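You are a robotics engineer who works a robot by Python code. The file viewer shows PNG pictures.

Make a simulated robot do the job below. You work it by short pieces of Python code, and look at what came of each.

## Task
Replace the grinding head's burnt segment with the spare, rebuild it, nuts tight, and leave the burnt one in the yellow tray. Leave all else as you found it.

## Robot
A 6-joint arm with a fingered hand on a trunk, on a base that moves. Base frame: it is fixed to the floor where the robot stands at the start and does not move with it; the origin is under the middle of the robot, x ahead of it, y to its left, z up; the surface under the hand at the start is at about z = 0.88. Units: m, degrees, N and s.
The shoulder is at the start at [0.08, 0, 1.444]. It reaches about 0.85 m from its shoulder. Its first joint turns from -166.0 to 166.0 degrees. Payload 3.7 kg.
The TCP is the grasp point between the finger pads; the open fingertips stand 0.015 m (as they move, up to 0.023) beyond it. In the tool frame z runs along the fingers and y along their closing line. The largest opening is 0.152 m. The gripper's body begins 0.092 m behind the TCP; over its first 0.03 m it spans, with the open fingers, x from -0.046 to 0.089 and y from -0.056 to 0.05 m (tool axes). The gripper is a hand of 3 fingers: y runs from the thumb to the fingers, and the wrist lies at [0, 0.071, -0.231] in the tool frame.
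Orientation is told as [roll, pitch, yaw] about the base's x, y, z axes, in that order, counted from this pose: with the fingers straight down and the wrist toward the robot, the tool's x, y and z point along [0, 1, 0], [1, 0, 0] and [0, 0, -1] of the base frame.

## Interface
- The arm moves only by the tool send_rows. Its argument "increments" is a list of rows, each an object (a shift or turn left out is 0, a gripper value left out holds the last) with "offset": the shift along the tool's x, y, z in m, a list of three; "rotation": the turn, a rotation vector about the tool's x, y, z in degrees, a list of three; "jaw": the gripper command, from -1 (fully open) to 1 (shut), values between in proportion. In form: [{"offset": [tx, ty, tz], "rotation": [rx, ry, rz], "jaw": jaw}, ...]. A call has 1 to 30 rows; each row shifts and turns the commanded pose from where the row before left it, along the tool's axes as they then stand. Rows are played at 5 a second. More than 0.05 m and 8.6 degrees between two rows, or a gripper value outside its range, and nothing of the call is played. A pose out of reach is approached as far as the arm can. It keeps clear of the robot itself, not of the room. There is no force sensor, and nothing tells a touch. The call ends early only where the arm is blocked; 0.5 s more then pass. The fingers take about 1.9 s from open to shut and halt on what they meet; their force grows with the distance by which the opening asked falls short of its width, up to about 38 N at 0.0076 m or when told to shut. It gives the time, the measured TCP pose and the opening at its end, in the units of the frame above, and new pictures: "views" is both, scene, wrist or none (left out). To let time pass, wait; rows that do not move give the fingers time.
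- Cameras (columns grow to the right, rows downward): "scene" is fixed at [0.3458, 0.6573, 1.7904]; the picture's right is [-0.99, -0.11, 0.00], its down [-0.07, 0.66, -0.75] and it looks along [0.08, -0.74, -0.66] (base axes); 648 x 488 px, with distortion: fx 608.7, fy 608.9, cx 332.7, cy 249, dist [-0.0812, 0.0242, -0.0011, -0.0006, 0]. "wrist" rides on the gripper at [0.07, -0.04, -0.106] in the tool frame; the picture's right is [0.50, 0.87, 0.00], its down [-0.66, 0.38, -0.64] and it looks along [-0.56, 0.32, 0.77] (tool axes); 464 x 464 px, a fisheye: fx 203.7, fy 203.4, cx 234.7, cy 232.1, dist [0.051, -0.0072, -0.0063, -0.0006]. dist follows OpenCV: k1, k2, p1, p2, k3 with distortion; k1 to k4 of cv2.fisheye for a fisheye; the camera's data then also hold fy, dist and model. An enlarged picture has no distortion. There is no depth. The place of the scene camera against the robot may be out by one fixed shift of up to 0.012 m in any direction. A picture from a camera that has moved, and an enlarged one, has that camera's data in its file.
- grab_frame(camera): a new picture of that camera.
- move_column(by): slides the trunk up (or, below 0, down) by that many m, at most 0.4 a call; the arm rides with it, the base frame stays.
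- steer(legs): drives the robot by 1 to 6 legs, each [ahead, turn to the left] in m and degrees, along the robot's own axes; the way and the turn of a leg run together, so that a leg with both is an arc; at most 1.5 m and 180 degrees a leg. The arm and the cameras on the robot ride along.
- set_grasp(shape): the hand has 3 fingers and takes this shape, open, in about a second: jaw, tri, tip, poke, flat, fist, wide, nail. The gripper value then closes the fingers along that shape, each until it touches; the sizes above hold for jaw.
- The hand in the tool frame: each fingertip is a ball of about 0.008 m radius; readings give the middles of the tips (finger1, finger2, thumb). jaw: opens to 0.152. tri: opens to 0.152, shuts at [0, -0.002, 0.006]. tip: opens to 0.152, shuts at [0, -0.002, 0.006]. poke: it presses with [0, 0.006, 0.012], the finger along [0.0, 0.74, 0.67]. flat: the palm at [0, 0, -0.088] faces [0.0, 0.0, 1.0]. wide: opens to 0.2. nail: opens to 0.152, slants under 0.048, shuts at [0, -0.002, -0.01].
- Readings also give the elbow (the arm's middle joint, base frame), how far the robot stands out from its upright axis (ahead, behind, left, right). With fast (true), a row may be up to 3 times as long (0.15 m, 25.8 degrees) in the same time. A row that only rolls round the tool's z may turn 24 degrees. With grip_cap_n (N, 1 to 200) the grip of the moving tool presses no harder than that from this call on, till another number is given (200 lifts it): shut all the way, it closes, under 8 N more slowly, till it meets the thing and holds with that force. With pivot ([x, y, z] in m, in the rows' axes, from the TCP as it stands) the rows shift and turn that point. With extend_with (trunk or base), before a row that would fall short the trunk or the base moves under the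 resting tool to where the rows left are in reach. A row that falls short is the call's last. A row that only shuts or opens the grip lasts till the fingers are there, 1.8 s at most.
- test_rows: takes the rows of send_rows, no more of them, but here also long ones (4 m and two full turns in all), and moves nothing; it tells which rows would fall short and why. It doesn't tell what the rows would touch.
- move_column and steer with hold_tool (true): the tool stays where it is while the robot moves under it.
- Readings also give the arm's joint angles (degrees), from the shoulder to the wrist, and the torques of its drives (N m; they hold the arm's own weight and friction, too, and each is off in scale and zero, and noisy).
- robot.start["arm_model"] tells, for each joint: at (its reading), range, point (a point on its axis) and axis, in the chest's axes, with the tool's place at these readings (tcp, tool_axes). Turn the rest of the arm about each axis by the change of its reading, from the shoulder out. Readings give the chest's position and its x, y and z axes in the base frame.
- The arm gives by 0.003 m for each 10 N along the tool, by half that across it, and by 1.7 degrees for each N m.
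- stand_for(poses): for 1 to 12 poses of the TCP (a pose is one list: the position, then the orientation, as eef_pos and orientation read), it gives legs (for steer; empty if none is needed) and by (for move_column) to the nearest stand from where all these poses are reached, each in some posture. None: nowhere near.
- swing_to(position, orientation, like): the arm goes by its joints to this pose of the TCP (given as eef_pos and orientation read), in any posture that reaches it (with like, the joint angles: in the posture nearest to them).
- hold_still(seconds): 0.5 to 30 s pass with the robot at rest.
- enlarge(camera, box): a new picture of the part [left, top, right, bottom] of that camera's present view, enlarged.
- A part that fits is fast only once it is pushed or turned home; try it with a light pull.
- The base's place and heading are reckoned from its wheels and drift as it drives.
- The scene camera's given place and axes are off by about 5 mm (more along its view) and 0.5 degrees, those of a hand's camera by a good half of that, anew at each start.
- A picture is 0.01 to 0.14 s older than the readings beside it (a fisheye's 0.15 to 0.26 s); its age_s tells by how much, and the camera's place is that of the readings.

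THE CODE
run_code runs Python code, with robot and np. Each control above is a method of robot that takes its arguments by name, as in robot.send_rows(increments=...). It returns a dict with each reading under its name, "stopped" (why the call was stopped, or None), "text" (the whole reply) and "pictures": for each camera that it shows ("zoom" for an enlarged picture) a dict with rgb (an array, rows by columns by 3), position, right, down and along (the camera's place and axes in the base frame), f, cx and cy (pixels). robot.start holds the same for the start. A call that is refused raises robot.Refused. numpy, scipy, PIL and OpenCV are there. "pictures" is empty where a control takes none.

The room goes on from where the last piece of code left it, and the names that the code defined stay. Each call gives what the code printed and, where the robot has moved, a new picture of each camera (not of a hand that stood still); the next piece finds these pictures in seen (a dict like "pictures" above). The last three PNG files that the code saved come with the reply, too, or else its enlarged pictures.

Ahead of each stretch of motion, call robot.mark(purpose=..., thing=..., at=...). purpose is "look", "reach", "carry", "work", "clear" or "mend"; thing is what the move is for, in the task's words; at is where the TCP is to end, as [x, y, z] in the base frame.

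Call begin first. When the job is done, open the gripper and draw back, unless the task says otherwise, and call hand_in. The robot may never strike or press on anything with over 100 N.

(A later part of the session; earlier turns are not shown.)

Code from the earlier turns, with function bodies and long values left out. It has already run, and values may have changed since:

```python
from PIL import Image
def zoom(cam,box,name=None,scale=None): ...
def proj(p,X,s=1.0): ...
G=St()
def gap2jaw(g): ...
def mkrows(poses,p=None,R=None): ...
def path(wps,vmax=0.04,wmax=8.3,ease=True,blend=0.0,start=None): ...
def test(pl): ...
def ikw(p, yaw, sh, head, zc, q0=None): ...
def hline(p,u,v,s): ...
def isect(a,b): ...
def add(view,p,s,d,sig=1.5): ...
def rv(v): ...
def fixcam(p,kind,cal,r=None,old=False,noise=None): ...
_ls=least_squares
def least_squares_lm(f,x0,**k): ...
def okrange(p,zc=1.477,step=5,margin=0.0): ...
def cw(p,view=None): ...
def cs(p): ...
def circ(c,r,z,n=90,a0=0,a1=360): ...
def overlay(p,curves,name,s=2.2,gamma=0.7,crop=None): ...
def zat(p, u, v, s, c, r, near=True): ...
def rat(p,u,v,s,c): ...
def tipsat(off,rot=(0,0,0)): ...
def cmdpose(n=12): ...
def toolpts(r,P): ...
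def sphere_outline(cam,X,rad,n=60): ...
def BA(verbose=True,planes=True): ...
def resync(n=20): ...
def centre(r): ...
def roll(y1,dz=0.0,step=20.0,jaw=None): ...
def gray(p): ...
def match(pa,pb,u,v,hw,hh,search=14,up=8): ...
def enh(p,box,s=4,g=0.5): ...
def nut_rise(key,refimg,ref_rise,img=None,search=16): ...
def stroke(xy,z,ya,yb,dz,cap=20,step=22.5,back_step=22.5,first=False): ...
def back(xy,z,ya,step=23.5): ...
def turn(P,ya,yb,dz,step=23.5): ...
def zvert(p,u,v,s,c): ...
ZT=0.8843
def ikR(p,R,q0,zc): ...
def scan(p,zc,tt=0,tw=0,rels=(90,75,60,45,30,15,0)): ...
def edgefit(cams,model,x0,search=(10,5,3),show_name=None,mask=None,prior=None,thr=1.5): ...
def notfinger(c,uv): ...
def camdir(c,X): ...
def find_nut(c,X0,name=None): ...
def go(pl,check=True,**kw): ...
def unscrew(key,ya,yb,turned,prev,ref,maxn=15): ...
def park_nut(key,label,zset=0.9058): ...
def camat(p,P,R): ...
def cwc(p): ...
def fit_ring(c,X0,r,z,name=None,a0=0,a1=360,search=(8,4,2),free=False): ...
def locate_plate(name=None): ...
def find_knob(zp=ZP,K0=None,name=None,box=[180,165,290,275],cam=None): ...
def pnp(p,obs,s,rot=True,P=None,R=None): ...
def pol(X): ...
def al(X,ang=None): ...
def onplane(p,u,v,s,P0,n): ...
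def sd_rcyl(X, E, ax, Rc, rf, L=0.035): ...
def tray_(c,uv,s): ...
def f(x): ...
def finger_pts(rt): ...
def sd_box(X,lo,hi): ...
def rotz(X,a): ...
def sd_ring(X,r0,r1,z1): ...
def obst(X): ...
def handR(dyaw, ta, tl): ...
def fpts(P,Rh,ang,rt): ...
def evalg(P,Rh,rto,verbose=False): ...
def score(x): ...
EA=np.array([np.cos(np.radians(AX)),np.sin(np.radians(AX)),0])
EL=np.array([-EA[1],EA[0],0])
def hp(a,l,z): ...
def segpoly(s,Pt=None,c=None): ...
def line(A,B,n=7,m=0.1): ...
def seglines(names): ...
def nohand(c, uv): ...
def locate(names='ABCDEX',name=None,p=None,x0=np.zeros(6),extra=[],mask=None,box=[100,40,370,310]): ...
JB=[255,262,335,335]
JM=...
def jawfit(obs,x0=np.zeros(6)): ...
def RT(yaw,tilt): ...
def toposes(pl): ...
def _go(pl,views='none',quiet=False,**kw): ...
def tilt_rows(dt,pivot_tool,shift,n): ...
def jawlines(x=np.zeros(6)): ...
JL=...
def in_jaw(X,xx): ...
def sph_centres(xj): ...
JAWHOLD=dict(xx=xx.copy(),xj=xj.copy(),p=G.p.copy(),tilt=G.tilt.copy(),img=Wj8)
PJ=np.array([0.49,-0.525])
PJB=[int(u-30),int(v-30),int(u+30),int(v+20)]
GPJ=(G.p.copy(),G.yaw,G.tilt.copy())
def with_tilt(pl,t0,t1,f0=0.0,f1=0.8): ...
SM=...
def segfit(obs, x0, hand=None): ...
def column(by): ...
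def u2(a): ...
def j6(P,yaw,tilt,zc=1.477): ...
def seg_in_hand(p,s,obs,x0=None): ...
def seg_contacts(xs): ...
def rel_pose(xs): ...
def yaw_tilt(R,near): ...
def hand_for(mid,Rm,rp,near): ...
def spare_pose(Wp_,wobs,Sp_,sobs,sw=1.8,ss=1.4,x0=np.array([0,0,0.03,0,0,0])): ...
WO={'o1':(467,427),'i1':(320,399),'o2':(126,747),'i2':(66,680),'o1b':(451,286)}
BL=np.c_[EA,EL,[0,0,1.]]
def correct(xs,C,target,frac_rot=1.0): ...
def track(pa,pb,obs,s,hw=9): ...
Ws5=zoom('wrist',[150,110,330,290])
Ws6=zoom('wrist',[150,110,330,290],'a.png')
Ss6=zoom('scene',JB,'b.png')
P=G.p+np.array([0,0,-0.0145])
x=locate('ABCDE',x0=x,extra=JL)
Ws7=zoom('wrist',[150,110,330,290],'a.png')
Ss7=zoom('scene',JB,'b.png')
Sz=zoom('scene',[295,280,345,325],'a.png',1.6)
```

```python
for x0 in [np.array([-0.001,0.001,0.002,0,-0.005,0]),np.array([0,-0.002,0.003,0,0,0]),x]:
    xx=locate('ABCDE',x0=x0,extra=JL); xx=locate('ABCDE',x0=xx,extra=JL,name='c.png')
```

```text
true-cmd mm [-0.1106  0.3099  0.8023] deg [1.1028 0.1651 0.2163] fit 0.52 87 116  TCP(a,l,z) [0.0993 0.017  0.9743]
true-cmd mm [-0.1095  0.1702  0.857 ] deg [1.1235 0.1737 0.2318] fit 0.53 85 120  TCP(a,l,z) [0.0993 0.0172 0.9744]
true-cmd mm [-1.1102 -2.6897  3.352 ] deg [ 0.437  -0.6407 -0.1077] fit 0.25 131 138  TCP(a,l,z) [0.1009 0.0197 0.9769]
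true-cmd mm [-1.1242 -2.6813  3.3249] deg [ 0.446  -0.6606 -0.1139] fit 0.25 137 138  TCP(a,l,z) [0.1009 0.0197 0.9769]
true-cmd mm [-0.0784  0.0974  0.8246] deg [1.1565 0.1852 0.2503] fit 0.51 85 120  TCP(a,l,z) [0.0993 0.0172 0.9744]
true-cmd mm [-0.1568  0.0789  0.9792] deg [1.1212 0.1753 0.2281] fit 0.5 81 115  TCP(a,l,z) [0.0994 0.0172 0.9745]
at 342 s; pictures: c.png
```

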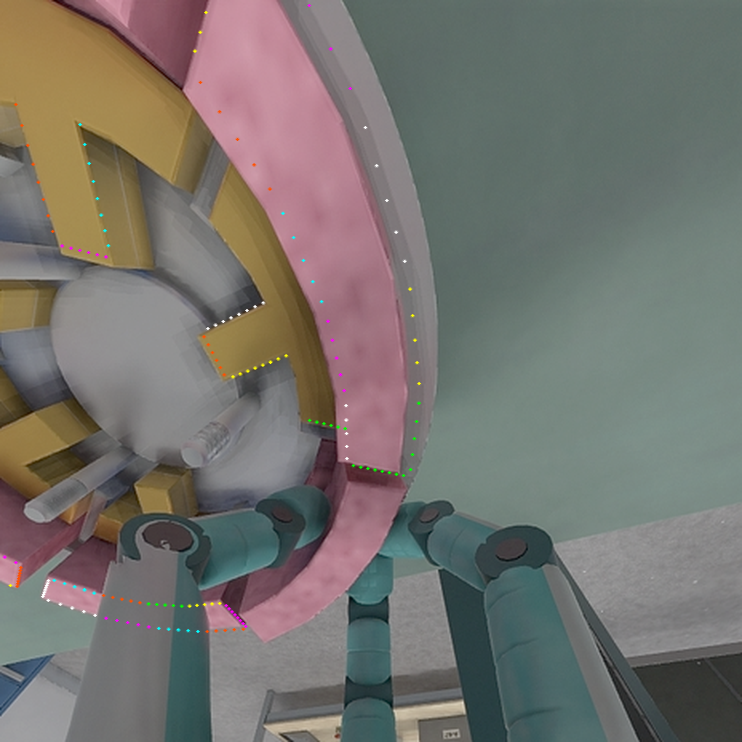

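```python
x=locate('ABCDE',x0=np.array([-0.0011,-0.0027,0.0033,0.0078,-0.0115,-0.002]),extra=JL); xj=x.copy()
WO3={'o1':(481,404),'i1':(335,385),'o2':(131,779),'i2':(69,712)}
xs2=spare_pose(Ws7,WO3,Sz,{'i2':(406,430),'o2':(579,481),'i1':(355,27)},ss=1.6)
C0=np.array([0.086,0,0.025])
def segpt(x,p): return rv(x[3:])@(np.array(p)-C0)+C0+x[:3]+[0,0,0.9357]
for k,p in dict(SM,i2b=(0.0715,-0.0355,0),i1b=(0.0715,0.0355,0),mid=(0.0994,0,0)).items():
    q=segpt(xs2,p); print(k,q.round(4),'r',np.hypot(*q[:2]).round(4),'ang',np.degrees(np.arctan2(q[1],q[0])).round(1))
```

```text
true-cmd mm [-1.1272 -2.6873  3.3128] deg [ 0.435  -0.6736 -0.1145] fit 0.23 135 138  TCP(a,l,z) [0.1009 0.0197 0.9769]
shift a,l,z mm [0.7759 2.989  7.5399] rot a,l,z [-8.5299  2.4994  0.4588] res [-1.   0.2  0.1 -0.9 -1.4  1.3 -1.7 -3.1  1.  -1.2  1.5  0.8  0.6 -0.5 -0.7  0.2  0. ]
o1 [0.0898 0.0515 0.9861] r 0.1036 ang 29.8
i1 [0.073  0.0417 0.9883] r 0.0841 ang 29.8
o2 [ 0.0909 -0.0381  0.9995] r 0.0985 ang -22.7
i2 [ 0.0738 -0.0285  0.9988] r 0.0791 ang -21.1
o1b [0.0877 0.0441 0.9367] r 0.0982 ang 26.7
o2b [ 0.0887 -0.0455  0.9501] r 0.0997 ang -27.2
i1s [0.0712 0.0357 0.9478] r 0.0796 ang 26.6
i2b [ 0.0716 -0.0359  0.9494] r 0.0801 ang -26.6
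i1b [0.0708 0.0343 0.9389] r 0.0787 ang 25.9
mid [ 0.0991 -0.0007  0.9429] r 0.0991 ang -0.4
at 342 s; pictures: 634_zoom.png
```

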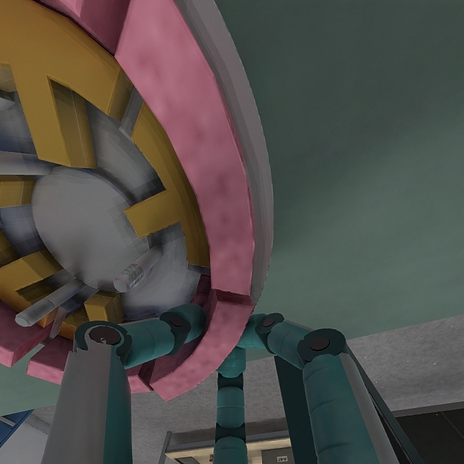

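```python
from scipy.spatial.transform import Rotation as Rot
def hand_for(xs,xe,target,err=np.zeros(6)):
    """commanded hand pose that puts the held segment at 'target' (6-vector as xs); xe is the present true-cmd, err the one expected"""
    Pt=G.p+xe[:3]; Rt=rv(xe[3:])@G.R
    cur=hp(*(C0+xs[:3]+[0,0,0.9357])); new=hp(*(C0+np.array(target[:3])+[0,0,0.9357]))
    D=rv(BL@np.array(target[3:]))@rv(BL@xs[3:]).T
    P=new+D@(Pt-cur)-err[:3]; R=rv(err[3:]).T@D@Rt
    y,t=yaw_tilt(R,G.yaw); return P,y,t
tg=[0.0008,0.0021,0.0128,np.radians(-2.5),np.radians(0.7),0]
P,y,t=hand_for(xs2,xj,tg,err=np.r_[-0.001,0.001,-0.001,0,-0.010,0])
print(P,al(P),y,t,G.p,G.yaw,G.tilt)
def lerp_rows(P,y,t,n,jaw=None):
    return [(G.p+(P-G.p)*f,G.yaw+(y-G.yaw)*f,jaw,G.tilt+(np.array(t)-G.tilt)*f) for f in np.arange(1,n+1)/n]
pl=lerp_rows(P,y,t,4)
print(robot.test_rows(increments=mkrows(toposes(pl)))['text'])
print(j6(P,y,t))
```

```text
[ 0.4324 -0.1189  0.9853] [0.1    0.0189 0.9853] 204.17300966113064 [-2.3845  3.8933 -0.0811] [ 0.4328 -0.1172  0.9735] 204.77196986419904 [ 0.3409 -1.2917 -0.0038]
every row is in reach
fingertips at the last pose, as now bent (base frame): [[0.431, -0.129, 0.984], [0.427, -0.115, 0.983], [0.456, -0.109, 0.979]]
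(array([-106.4362,    3.3728,    0.    ,  111.83  ,  -11.9005,  -79.2344, -168.6295]), np.float64(9.275515901428079e-09))
at 342 s; pictures: scene, wrist
```

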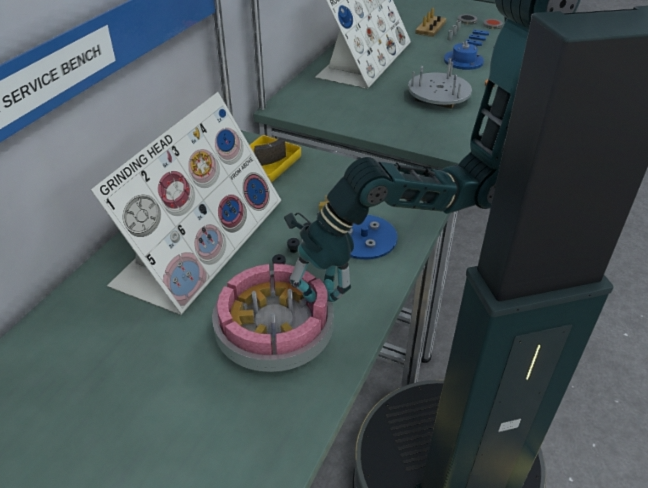

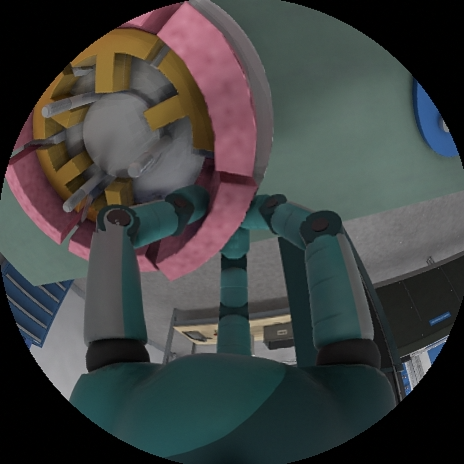

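```python
print([ (j['range']) for j in robot.start['arm_model']['joints']] if 'joints' in robot.start['arm_model'] else robot.start['arm_model'])
for tg2 in ([0.0005,0.0008,0.0105,0,0,0],[0.0005,0.0005,-0.002,0,0,0]):
    P2,y2,t2=hand_for(xs2,xj,tg2,err=np.r_[-0.001,0.001,-0.001,0,-0.010,0]); print(al(P2),y2,t2,j6(P2,y2,t2)[0])
```

```text
{'at': [51.39, 69.0, 0.0, 22.83, -33.71, -115.17, -59.65], 'range': [[-164.0, 164.0], [-66.0, 124.0], [0.0, 0.0], [2.0, 147.0], [-164.0, 164.0], [-115.0, 55.0], [-172.0, 172.0]], 'point': [[0.08, 0.0003, 0.0983], [0.08, 0.0003, 0.0001], [0.1396, -0.0744, -0.0366], [0.2866, -0.2586, -0.0895], [0.3396, -0.3248, -0.1219], [0.4506, -0.4638, -0.1162], [0.4056, -0.4638, -0.1698]], 'axis': [[0.0, -0.0002, -1.0], [-0.7814, -0.624, 0.0001], [0.0, 0.0, 0.0], [-0.7814, -0.624, 0.0001], [0.6237, -0.781, 0.032], [-0.661, -0.5052, 0.5548], [-0.6428, -0.0002, -0.7661]], 'slides': [False, False, False, False, False, False, False], 'tcp': [0.3799, -0.4639, -0.3467], 'tool_axes': [[0.0, 1.0, -0.0002], [1.0, 0.0, 0.0], [0.0, -0.0002, -1.0]]}
[0.0996 0.0171 0.9838] 204.0787358148018 [-3.5634  6.2067 -0.1933] [-108.1268    4.6536    0.      110.0081  -14.4135  -80.5717 -168.2152]
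[0.0996 0.0168 0.9713] 204.0787358148018 [-3.5634  6.2067 -0.1933] [-108.175     4.11      0.      107.8646  -14.5682  -77.9811 -167.4873]
at 342 s; pictures: none, as the robot has not moved
```

```python
robot.mark(purpose='mend',thing='spare segment',at=[float(v) for v in P])
r=go(pl)
def best_locate(x0s,names='ABCDE',extra=None,name=None):
    import io,contextlib
    p=zoom('wrist',[100,40,370,310]); c=cwc(p); L=seglines(names)+(JL if extra is None else extra); n=np.cumsum([len(l) for l in L])[:-1]; A=np.vstack(L); Pc=G.p.copy()
    m=lambda x,ci: np.split((A-Pc-x[:3])@rv(x[3:])+Pc,n)
    res=[]
    for x0 in x0s:
        f=edgefit(c,m,np.array(x0,float),search=(7,4,2.5),mask=nohand,prior=[0.01]*3+[0.004]*3); res.append(f)
    f=max(res,key=lambda f:f[2]-100*f[1])
    return locate(names,p=p,x0=f[0],extra=JL if extra is None else extra,name=name)
def starts(r):
    e=np.array(r['eef_pos'])-G.p
    return [np.r_[e,0,0,0],np.zeros(6),np.r_[-0.001,0.0014,-0.002,0,-0.01,0],np.r_[-0.001,-0.0025,0.003,0.005,-0.01,0],np.r_[0,-0.002,-0.001,0,0,0]]
x=best_locate(starts(r)); xj=x.copy()
Ws8=zoom('wrist',[150,110,330,290],'a.png',1.8); Ss8=zoom('scene',[295,275,345,325],'b.png',1.6)
xs3=spare_pose(Ws8,WO3,Ss8,{})
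```

```text
t 343.5 pos [0.433, -0.1169, 0.9845] ori [3.7, -2.1, -155.5] gap 0.0284 stopped None
  tips [[0.0083, 0.0052, 0.0018], [-0.0054, 0.0035, 0.0025], [-0.0001, -0.0265, 0.0053]] q [-106.4, 3.2, 0.0, 111.6, -11.6, -78.5, -168.6] tq [0.96, 8.0, -0.31, 5.25, -0.58, 0.53, -0.19] chest [0.0993, -0.2467, 1.477]
  err mm [ 0.6364  2.0277 -0.768 ]
true-cmd mm [-0.7139  3.4623 -2.7913] deg [ 0.1977 -0.4346  0.0356] fit 0.23 134 140  TCP(a,l,z) [0.1    0.0154 0.9825]
shift a,l,z mm [-0.8419  0.1272 11.3461] rot a,l,z [-2.3144  2.619   0.2931] res [-0.1 -0.5  0.2  0.7  0.7  0.5 -0.8 -0.7 -0.2  0.2  0. ]
at 344 s; pictures: scene, wrist, a.png, b.png
```

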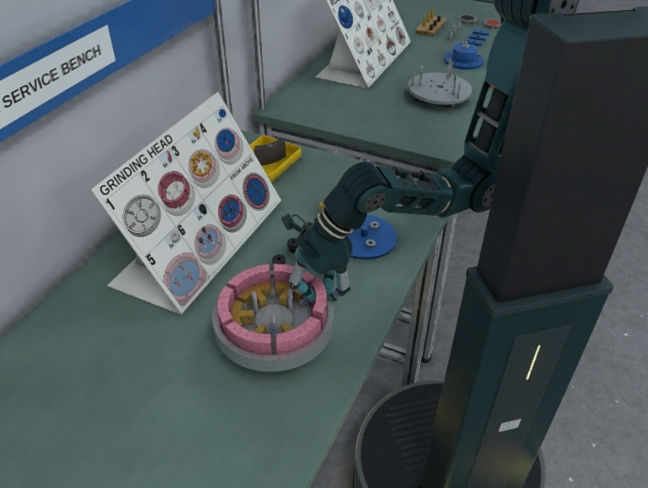

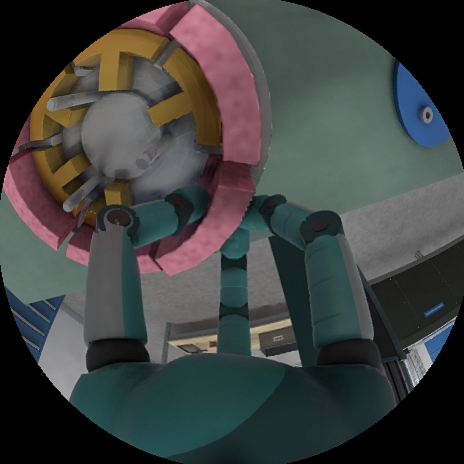

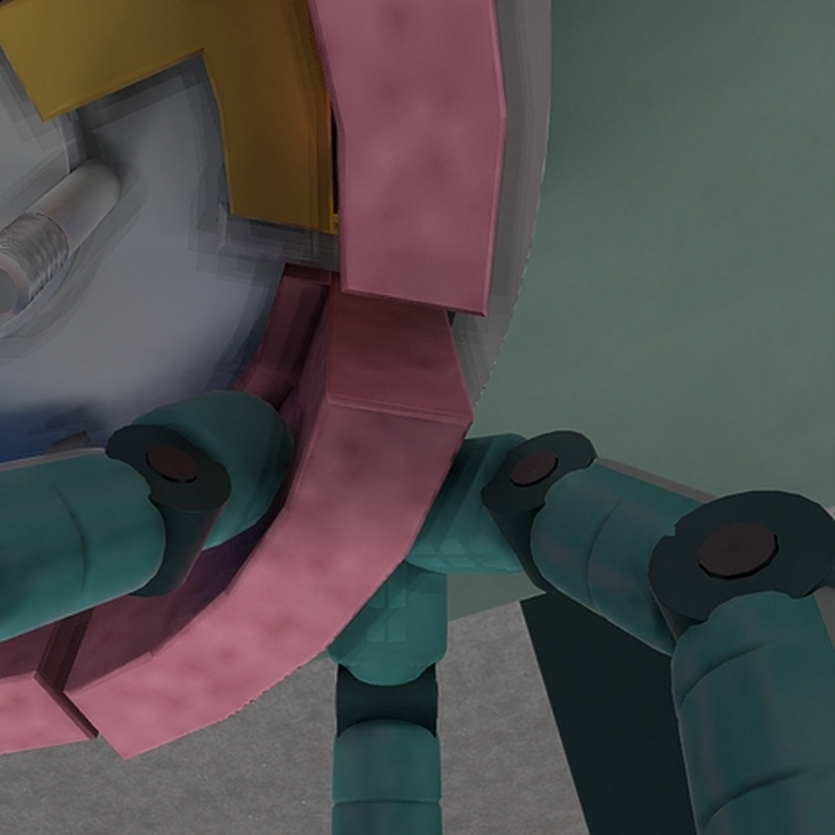

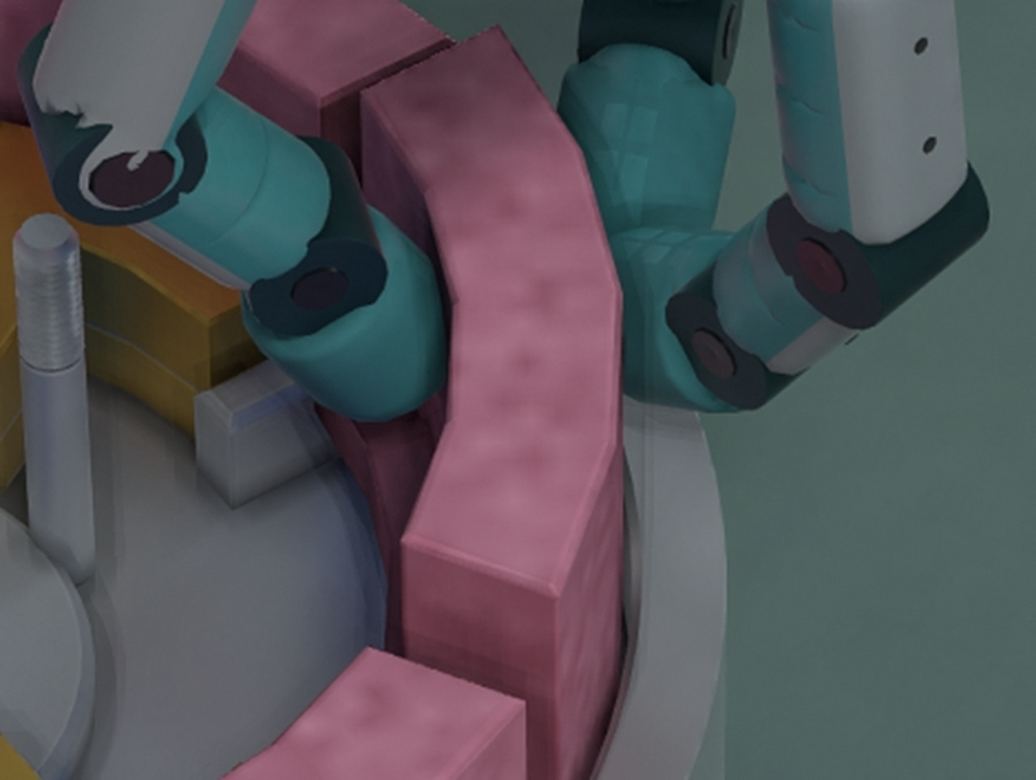

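```python
WO4={'o1':(472,422),'i1':(329,402),'o2':(126,760),'i2':(63,692)}
SO4={'i1':(362,93),'o1':(497,25),'i2':(402,542),'o2':(557,597)}
xs3=spare_pose(Ws8,WO4,Ss8,SO4,ss=1.6)
xs3w=spare_pose(Ws8,WO4,Ss8,{},ss=1.6)
def segrep(xs):
    for k,p in dict(o1b=SM['o1b'],i1b=(0.0715,0.0355,0),o2b=SM['o2b'],i2b=(0.0715,-0.0355,0),mid=(0.0994,0,0)).items():
        q=segpt(xs,p); print(' ',k,q.round(4),'r',np.hypot(*q[:2]).round(4),'from divider mid-plane mm',round(1000*(q[0]*0.5-abs(q[1])*0.866),2))
segrep(xs3); segrep(xs3w)
```

```text
shift a,l,z mm [-0.1751  0.127   9.9754] rot a,l,z [ 2.1968  0.0454 -0.2894] res [ 1.4  0.2 -3.1 -3.7  0.5  2.2  2.5  2.3  0.6 -1.5  1.9 -0.2 -1.3  0.4 -0.9  2.1  0.2  0.  -0. ]
shift a,l,z mm [-0.8289 -0.8762  8.3766] rot a,l,z [ 1.555   2.4401 -1.0219] res [ 0.2  0.9 -0.4 -1.3 -1.4 -1.1  1.5  1.5  0.1  0.2 -0.1]
  o1b [0.0885 0.0463 0.9474] r 0.0999 from divider mid-plane mm 4.14
  i1b [0.0715 0.0366 0.9471] r 0.0803 from divider mid-plane mm 4.02
  o2b [ 0.0881 -0.0442  0.944 ] r 0.0985 from divider mid-plane mm 5.77
  i2b [ 0.0711 -0.0343  0.9443] r 0.079 from divider mid-plane mm 5.85
  mid [0.0992 0.001  0.9457] r 0.0992 from divider mid-plane mm 48.72
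  o1b [0.0874 0.045  0.9452] r 0.0984 from divider mid-plane mm 4.71
  i1b [0.0703 0.0355 0.9457] r 0.0788 from divider mid-plane mm 4.36
  o2b [ 0.0858 -0.0455  0.9428] r 0.0971 from divider mid-plane mm 3.48
  i2b [ 0.069  -0.0354  0.9438] r 0.0775 from divider mid-plane mm 3.81
  mid [ 0.0975 -0.0004  0.9435] r 0.0975 from divider mid-plane mm 48.39
at 344 s; pictures: none, as the robot has not moved
```

```python
P,y,t=hand_for(xs3,xj,[0.0003,0.0,-0.0008,0,0,0],err=np.r_[-0.0008,0.0003,0.002,0.003,-0.009,0])
print(al(P),y,t,al(G.p),G.tilt)
robot.mark(purpose='carry',thing='spare segment',at=[float(v) for v in P])
r=go(lerp_rows(P,y,t,6))
x=best_locate(starts(r)); xj=x.copy()
Ws9=zoom('wrist',[150,110,330,290],'a.png',1.8); Ss9=zoom('scene',[295,275,345,325],'b.png',1.6)
```

```text
[0.0996 0.0162 0.9691] 204.5643079525815 [-2.0477  1.6721 -0.0299] [0.1    0.0189 0.9853] [-2.3845  3.8933 -0.0811]
t 345.2 pos [0.4314, -0.1172, 0.9726] ori [1.9, -1.7, -155.6] gap 0.0287 stopped None
  tips [[0.0083, 0.0052, 0.0018], [-0.0061, 0.0029, 0.002], [-0.0001, -0.0265, 0.0053]] q [-105.4, 2.3, 0.0, 110.2, -9.7, -75.4, -168.4] tq [-0.14, 5.99, 0.2, 2.14, 0.58, 0.68, 0.24] chest [0.1, -0.2469, 1.4777]
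  err mm [-0.7562 -0.9731  3.4816]
true-cmd mm [-1.4429  0.6454  2.8854] deg [ 0.0853 -0.8773 -0.1406] fit 0.26 117 122  TCP(a,l,z) [0.1009 0.0153 0.972 ]
at 345 s; pictures: scene, wrist, a.png, b.png
```

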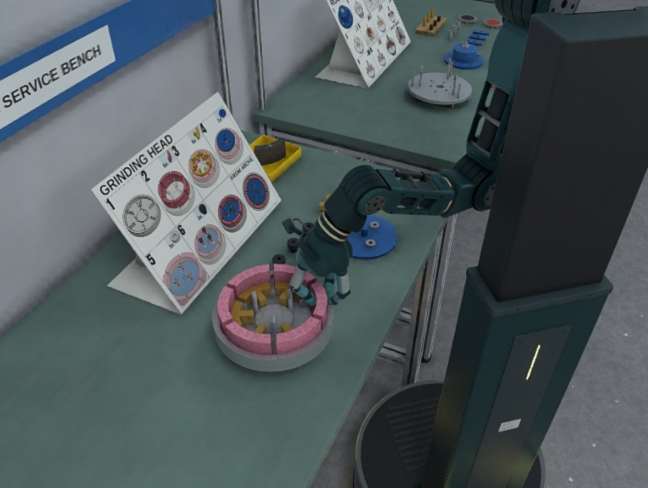

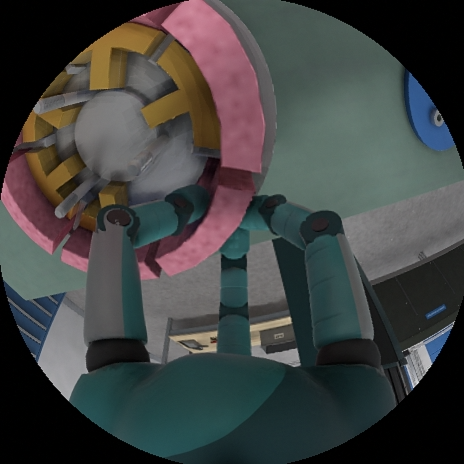

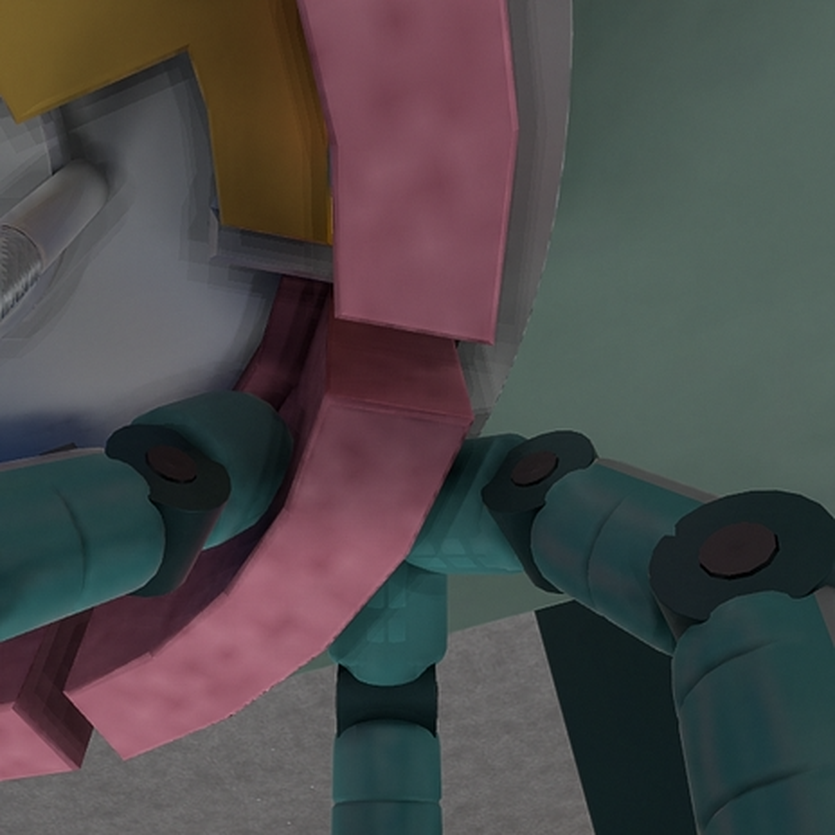

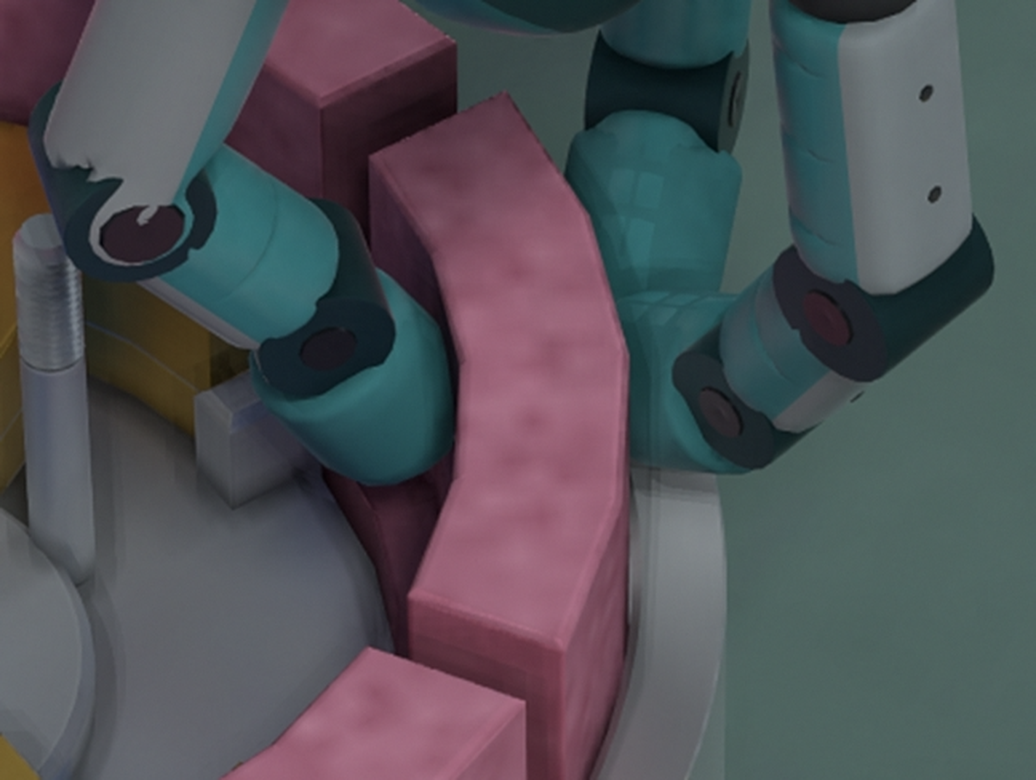

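```python
SO5={'i1':(369,157),'o1':(505,91),'i2':(409,597),'o2':(562,648)}
xs4=spare_pose(Ws9,WO4,Ss9,SO5,ss=1.6); segrep(xs4)
print(G.last['elbow'] if 'elbow' in G.last else G.last.keys())
print(GPJ, PJ, PJB, JAWHOLD.keys() if isinstance(JAWHOLD,dict) else JAWHOLD)
print(JM)
```

```text
shift a,l,z mm [ 0.7909 -0.438  -0.0283] rot a,l,z [ 0.5045 -0.2716 -0.3336] res [ 0.1  1.4 -4.3 -3.8 -1.3  0.2  1.2 -0.4  2.1 -0.7  1.5 -0.3 -0.3 -2.1  1.2  1.5  0.  -0.  -0. ]
  o1b [0.0897 0.0451 0.9361] r 0.1004 from divider mid-plane mm 5.81
  i1b [0.0726 0.0354 0.9359] r 0.0808 from divider mid-plane mm 5.68
  o2b [ 0.0891 -0.0455  0.9353] r 0.1001 from divider mid-plane mm 5.14
  i2b [ 0.0722 -0.0356  0.9353] r 0.0805 from divider mid-plane mm 5.25
  mid [ 0.1003 -0.0003  0.9357] r 0.1003 from divider mid-plane mm 49.9
[0.17, -0.2918, 1.1411]
(array([ 0.49  , -0.525 ,  0.9015]), 120.0, array([-15.5,   0. ,   0. ])) [ 0.49  -0.525] [298, 171, 358, 221] dict_keys(['xx', 'xj', 'p', 'tilt', 'img'])
{'rootF': (0.0623, -0.007, 0.9585), 'outS': (0.0704, 0.0349, 0.9585), 'outF': (0.0704, -0.0346, 0.9585), 'inF': (0.0567, -0.027, 0.9585), 'inSb': (0.0567, 0.0275, 0.9365), 'outSm': (0.0704, 0.0349, 0.9455), 'mid': (0.0788, 0, 0.9585), 'endS': (0.037, 0.007, 0.9585), 'endFb': (0.037, -0.007, 0.9365), 'endSb': (0.037, 0.007, 0.9365)}
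at 345 s; pictures: none, as the robot has not moved
```

```python
J40=gap2jaw(0.040)
robot.mark(purpose='clear',thing='spare segment',at=[float(G.p[0]),float(G.p[1]),1.02])
p0=G.p.copy()
r=go([(p0+[0,0,0.001],G.yaw,J40),(p0+[0,0,0.003],G.yaw,J40),(p0+[0,0,0.005],G.yaw,J40)])
Wr=zoom('wrist',[150,110,330,290],'a.png',1.4); Sr=zoom('scene',[295,275,345,325],'b.png',1.2)
```

```text
t 346.3 pos [0.4339, -0.1151, 0.974] ori [1.8, -2.0, -155.5] gap 0.0408 stopped None
  tips [[0.0127, 0.0084, 0.0018], [-0.0101, 0.0069, 0.003], [-0.0003, -0.0324, 0.0042]] q [-105.2, 2.5, 0.0, 110.3, -9.4, -76.0, -168.6] tq [0.33, 7.68, -0.09, 5.19, -0.15, 0.45, 0.04] chest [0.1018, -0.2474, 1.4775]
  err mm [ 1.7438  1.1269 -0.1184]
at 346 s; pictures: scene, wrist, a.png, b.png
```

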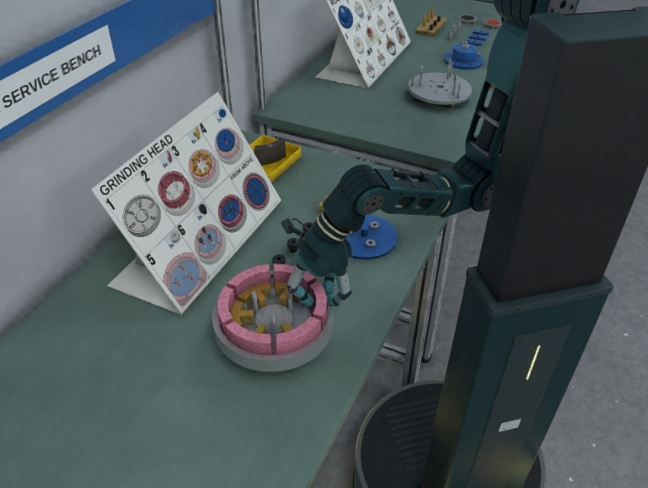

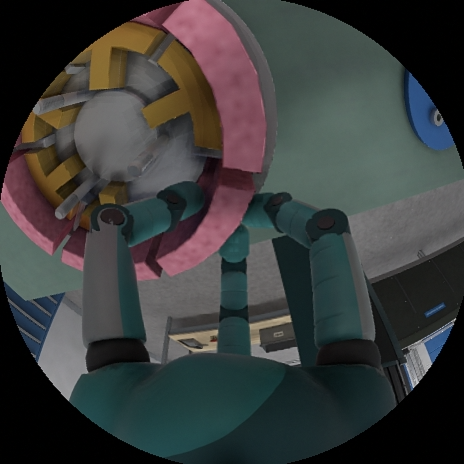

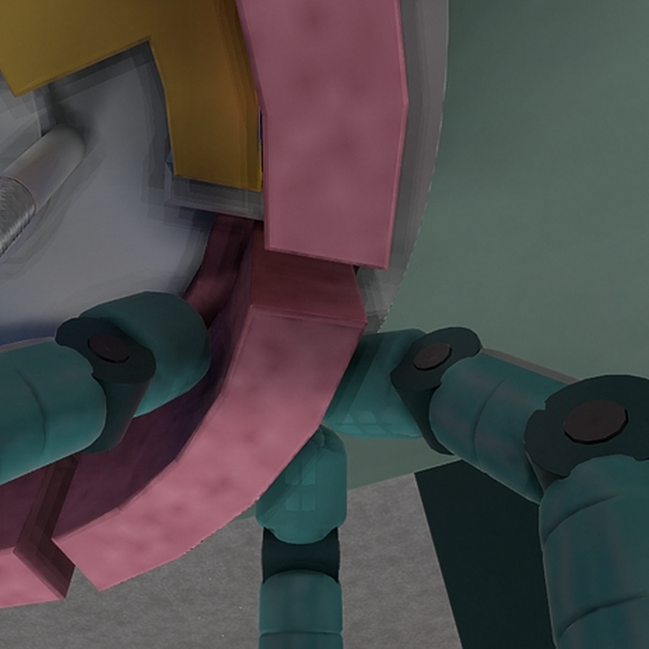

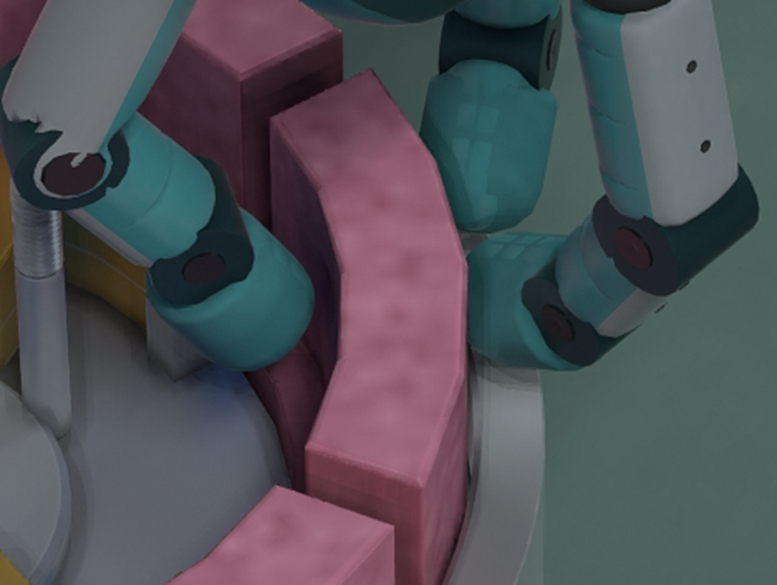

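```python
uj=np.array([np.cos(np.radians(120)),np.sin(np.radians(120)),0]); vj=np.array([-uj[1],uj[0],0])
OJ=np.array([0.49,-0.525,0])-0.0384*uj+0.0021*vj
PH=OJ+0.039*uj+[0,0,0.935]
JOP=gap2jaw(0.026)
p0=G.p.copy(); t0=G.tilt.copy()
up=[(p0+0.002*EA+[0,0,0.008],G.yaw,J40,t0),(p0+0.0025*EA+[0,0,0.022],G.yaw,J40,t0),(p0+0.0025*EA+[0,0,0.040],G.yaw,J40,t0)]
pl=path([(up[-1][0]+np.array([0.0,-0.03,0.012]),G.yaw-6,J40),(np.array([0.482,-0.46,0.985]),128,JOP),(PH,120,JOP)],start=(up[-1][0],G.yaw,J40),blend=0.8)
pl=up+with_tilt(pl,t0,[-5,0,0])
print(len(pl)); print(np.array([np.r_[q[0],q[1]] for q in pl]))
robot.mark(purpose='reach',thing='yellow jaw',at=[float(v) for v in PH])
r=go(pl)
Wj1=zoom('wrist',[150,110,330,290],'a.png',1.8); Sj1=zoom('scene',PJB,'b.png',1.2); Sh1=zoom('scene',[225,255,335,365],'c.png',1.5)
```

```text
16
[[  0.4302  -0.1167   0.9821 204.5643]
 [  0.4297  -0.1168   0.9961 204.5643]
 [  0.4297  -0.1168   1.0141 204.5643]
 [  0.4299  -0.1351   1.0209 200.8675]
 [  0.434   -0.1717   1.0226 192.9417]
 [  0.44    -0.2081   1.0181 184.7436]
 [  0.446   -0.2446   1.0133 176.5335]
 [  0.4521  -0.281    1.0085 168.3235]
 [  0.4582  -0.3175   1.0037 160.1134]
 [  0.4643  -0.3539   0.9989 151.9033]
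 [  0.4704  -0.3903   0.9941 143.6932]
 [  0.4765  -0.4268   0.9894 135.4831]
 [  0.4816  -0.4618   0.9793 128.4724]
 [  0.4851  -0.4942   0.9589 123.8304]
 [  0.487   -0.5161   0.9422 121.1491]
 [  0.4879  -0.5255   0.935  120.    ]]
t 350.0 pos [0.4877, -0.5256, 0.9353] ori [0.0, -5.4, 120.0] gap 0.0251 stopped None
  tips [[0.017, 0.0102, 0.0056], [-0.0172, 0.0093, 0.0063], [0.0003, -0.0222, 0.0053]] q [-41.7, 12.1, 0.0, 90.1, -19.3, -73.4, -145.3] tq [-0.08, 9.28, -0.27, 4.53, -0.4, 0.4, -0.02] chest [0.1017, -0.2476, 1.4775]
  err mm [-0.1813 -0.0696  0.3   ]
at 350 s; pictures: scene, wrist, a.png, b.png, c.png
```

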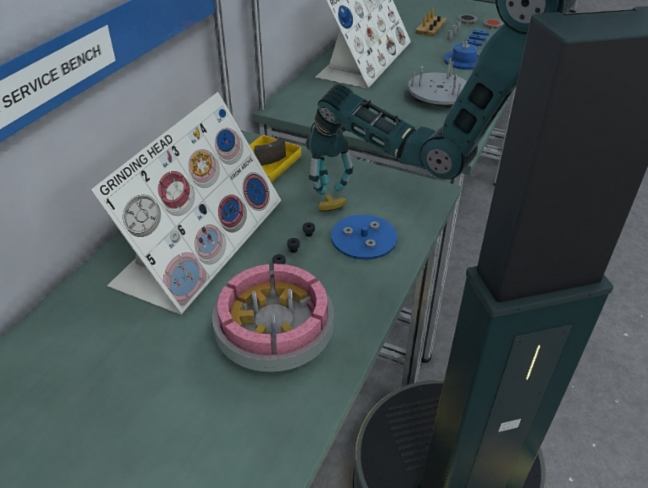

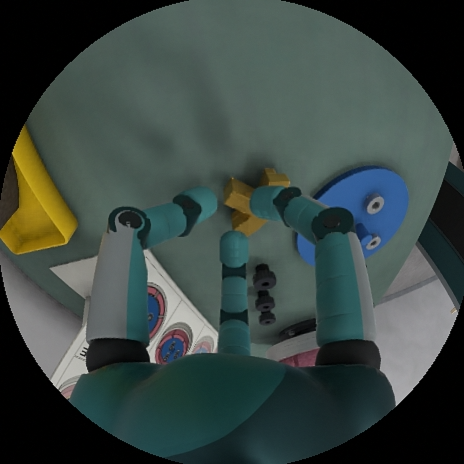

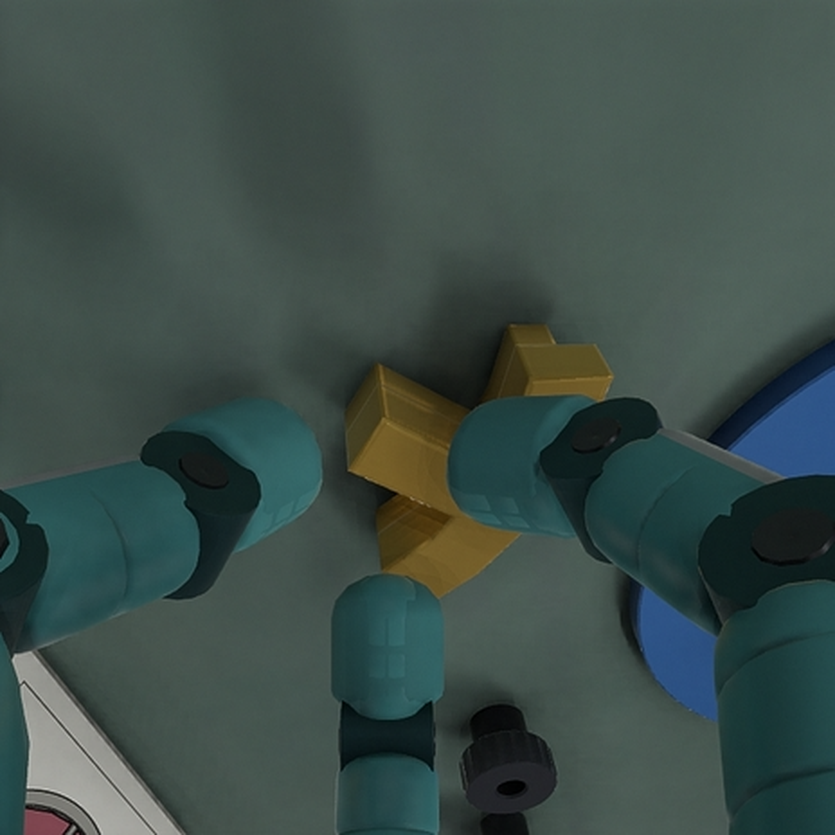

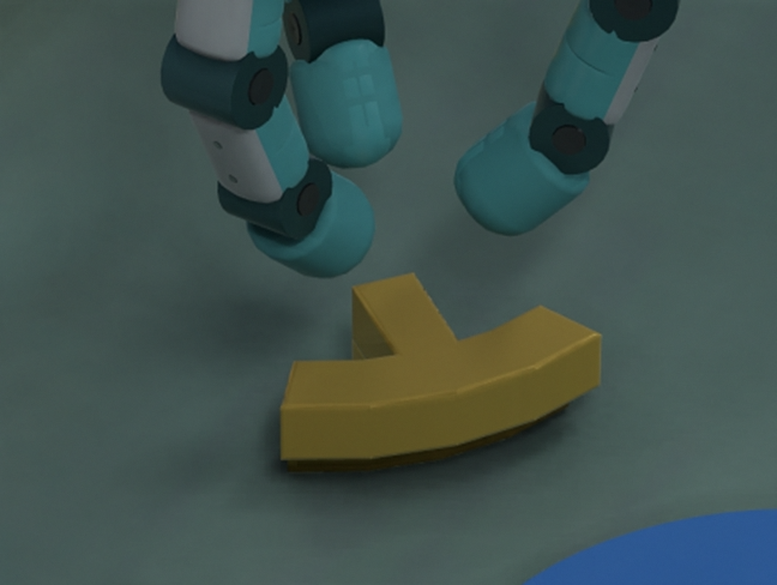

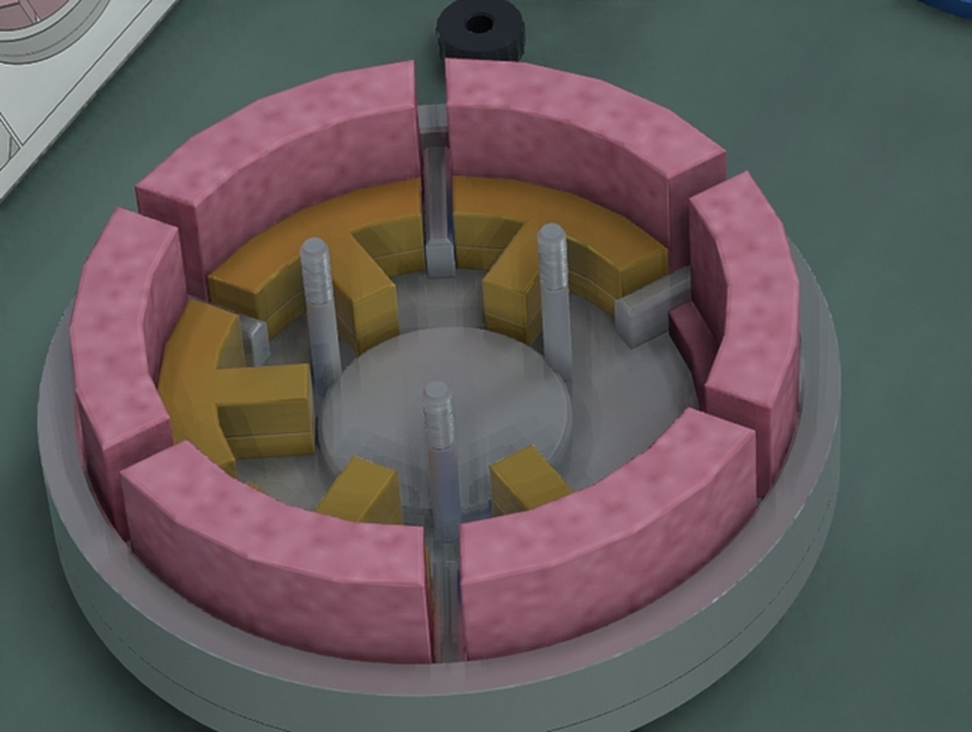

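```python
JM2=dict(JM,endF=(0.037,-0.007,0.9585),inS=(0.0567,0.0275,0.9585))
def benchjaw(obs,free_z):
    def W(x,k):
        a,l,z=JM2[k]; u=np.array([np.cos(x[2]),np.sin(x[2]),0]); v=np.array([-u[1],u[0],0])
        return np.array([x[0],x[1],ZT+z-0.9365+(x[3] if free_z else 0)])+(a-0.039)*u+l*v
    r=_ls(lambda x:np.concatenate([proj(c,W(x,k),s)[0]-uv for c,s,k,uv in obs]+[[x[3]/0.02]]),[0.488,-0.525,np.radians(120),0],x_scale=1e-2)
    print(r.x[:2],np.degrees(r.x[2]),r.x[3],r.fun.round(1)); return r.x
c1=cs(Sj1); c2=cwc(Wj1)
so=[(c1,1.2,k,v) for k,v in dict(outS=(602,334),outF=(281,407),inF=(294,361),inS=(541,306),endS=(415,273),endF=(353,287)).items()]
wo=[(c2,1.8,k,v) for k,v in dict(endS=(386,417),endF=(348,470),endSb=(380,364),inSb=(510,324),outSm=(595,344),outS=(612,376),inS=(530,379)).items()]
js=benchjaw(so,False); jw=benchjaw(wo,False); jw2=benchjaw(wo,True)
print(G.p, G.last['eef_pos'], Wj1['position'], c2['position'] if isinstance(c2,dict) else c2)
```

```text
[ 0.4827 -0.5209] 118.27367651117201 0.0 [-3.3  1.4  2.  -1.1  1.  -0.6  0.2 -0.2  0.4  0.5 -0.3  0.2  0. ]
[ 0.4881 -0.5259] 118.35708609212489 0.0 [-1.4  0.4  0.8  1.7 -3.1 -1.  -0.4  0.8 -0.1  1.1  1.7  0.6  2.1 -2.8  0. ]
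[ 0.4882 -0.5252] 118.38890008502759 -0.0012657145814320933 [-0.4  0.1  2.1  0.9 -2.2 -0.9 -0.7  1.1 -1.1  1.3  0.4  0.5  1.6 -2.8 -0.1]
[ 0.4879 -0.5255  0.935 ] [0.4877, -0.5256, 0.9353] [ 0.4506 -0.6025  1.0378] [ 0.4511 -0.6031  1.0375]
at 350 s; pictures: none, as the robot has not moved
```

```python
tips=np.array([[0.017,0.0102,0.0056],[-0.0172,0.0093,0.0063],[0.0003,-0.0222,0.0053]])
T=G.p+tips@G.R.T
print(proj(c1,T,1.2))
d=np.r_[js[:2]-jw[:2],0]
print(proj(c1,T+d,1.2))
im=Image.fromarray(Sj1['rgb']).resize((777,585),Image.LANCZOS)
from PIL import ImageDraw
D=ImageDraw.Draw(im)
for (u,v) in proj(c1,T,1.2): D.ellipse([u-44,v-44,u+44,v+44],outline='red')
for (u,v) in proj(c1,T+d,1.2): D.ellipse([u-44,v-44,u+44,v+44],outline='yellow')
im.save('a.png')
```

```text
[[461.6609 186.3785]
 [306.5362 223.5656]
 [328.2594 130.3341]]
[[484.4369 202.571 ]
 [329.0013 239.9663]
 [350.3618 146.1584]]
at 350 s; pictures: a.png
```

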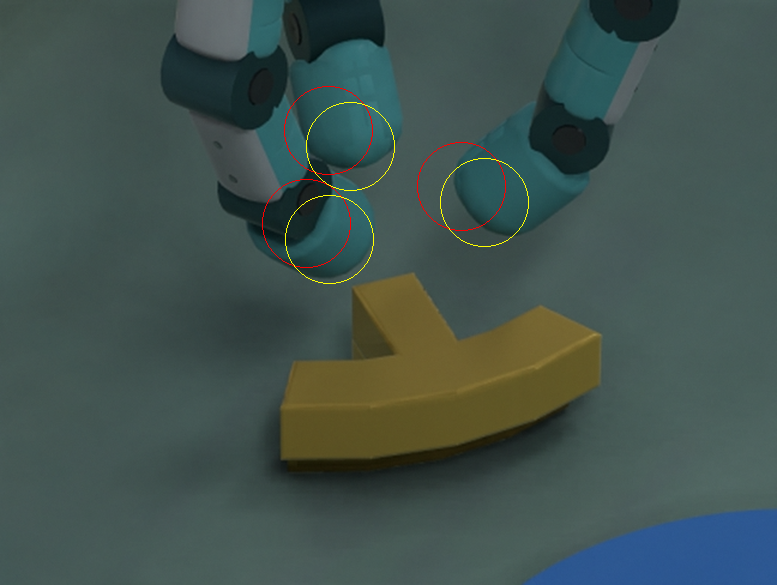

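```python
PG=np.array([0.4882,-0.5254,0.9030])
robot.mark(purpose='reach',thing='yellow jaw',at=[float(v) for v in PG])
r=go(path([(PG,118.4,gap2jaw(0.022))],vmax=0.009))
Wj2=zoom('wrist',[205,165,335,295],'a.png',1.8); Sj2=zoom('scene',PJB,'b.png',1.2)
Image.fromarray(JAWHOLD['img']['rgb'] if isinstance(JAWHOLD['img'],dict) else JAWHOLD['img']).resize((835,835),Image.LANCZOS).save('c.png')
```

```text
t 351.5 pos [0.4888, -0.5268, 0.903] ori [-0.1, -5.0, 118.6] gap 0.0222 stopped None
  tips [[0.017, 0.0105, 0.006], [-0.0175, 0.0099, 0.0058], [-0.0006, -0.0197, 0.0058]] q [-42.1, 12.3, 0.0, 82.6, -21.3, -66.8, -140.8] tq [0.48, 8.76, -0.39, 4.63, -0.25, 0.36, 0.04] chest [0.1021, -0.2475, 1.4775]
  err mm [ 0.6 -1.4  0. ]
at 352 s; pictures: scene, wrist, a.png, b.png, c.png
```

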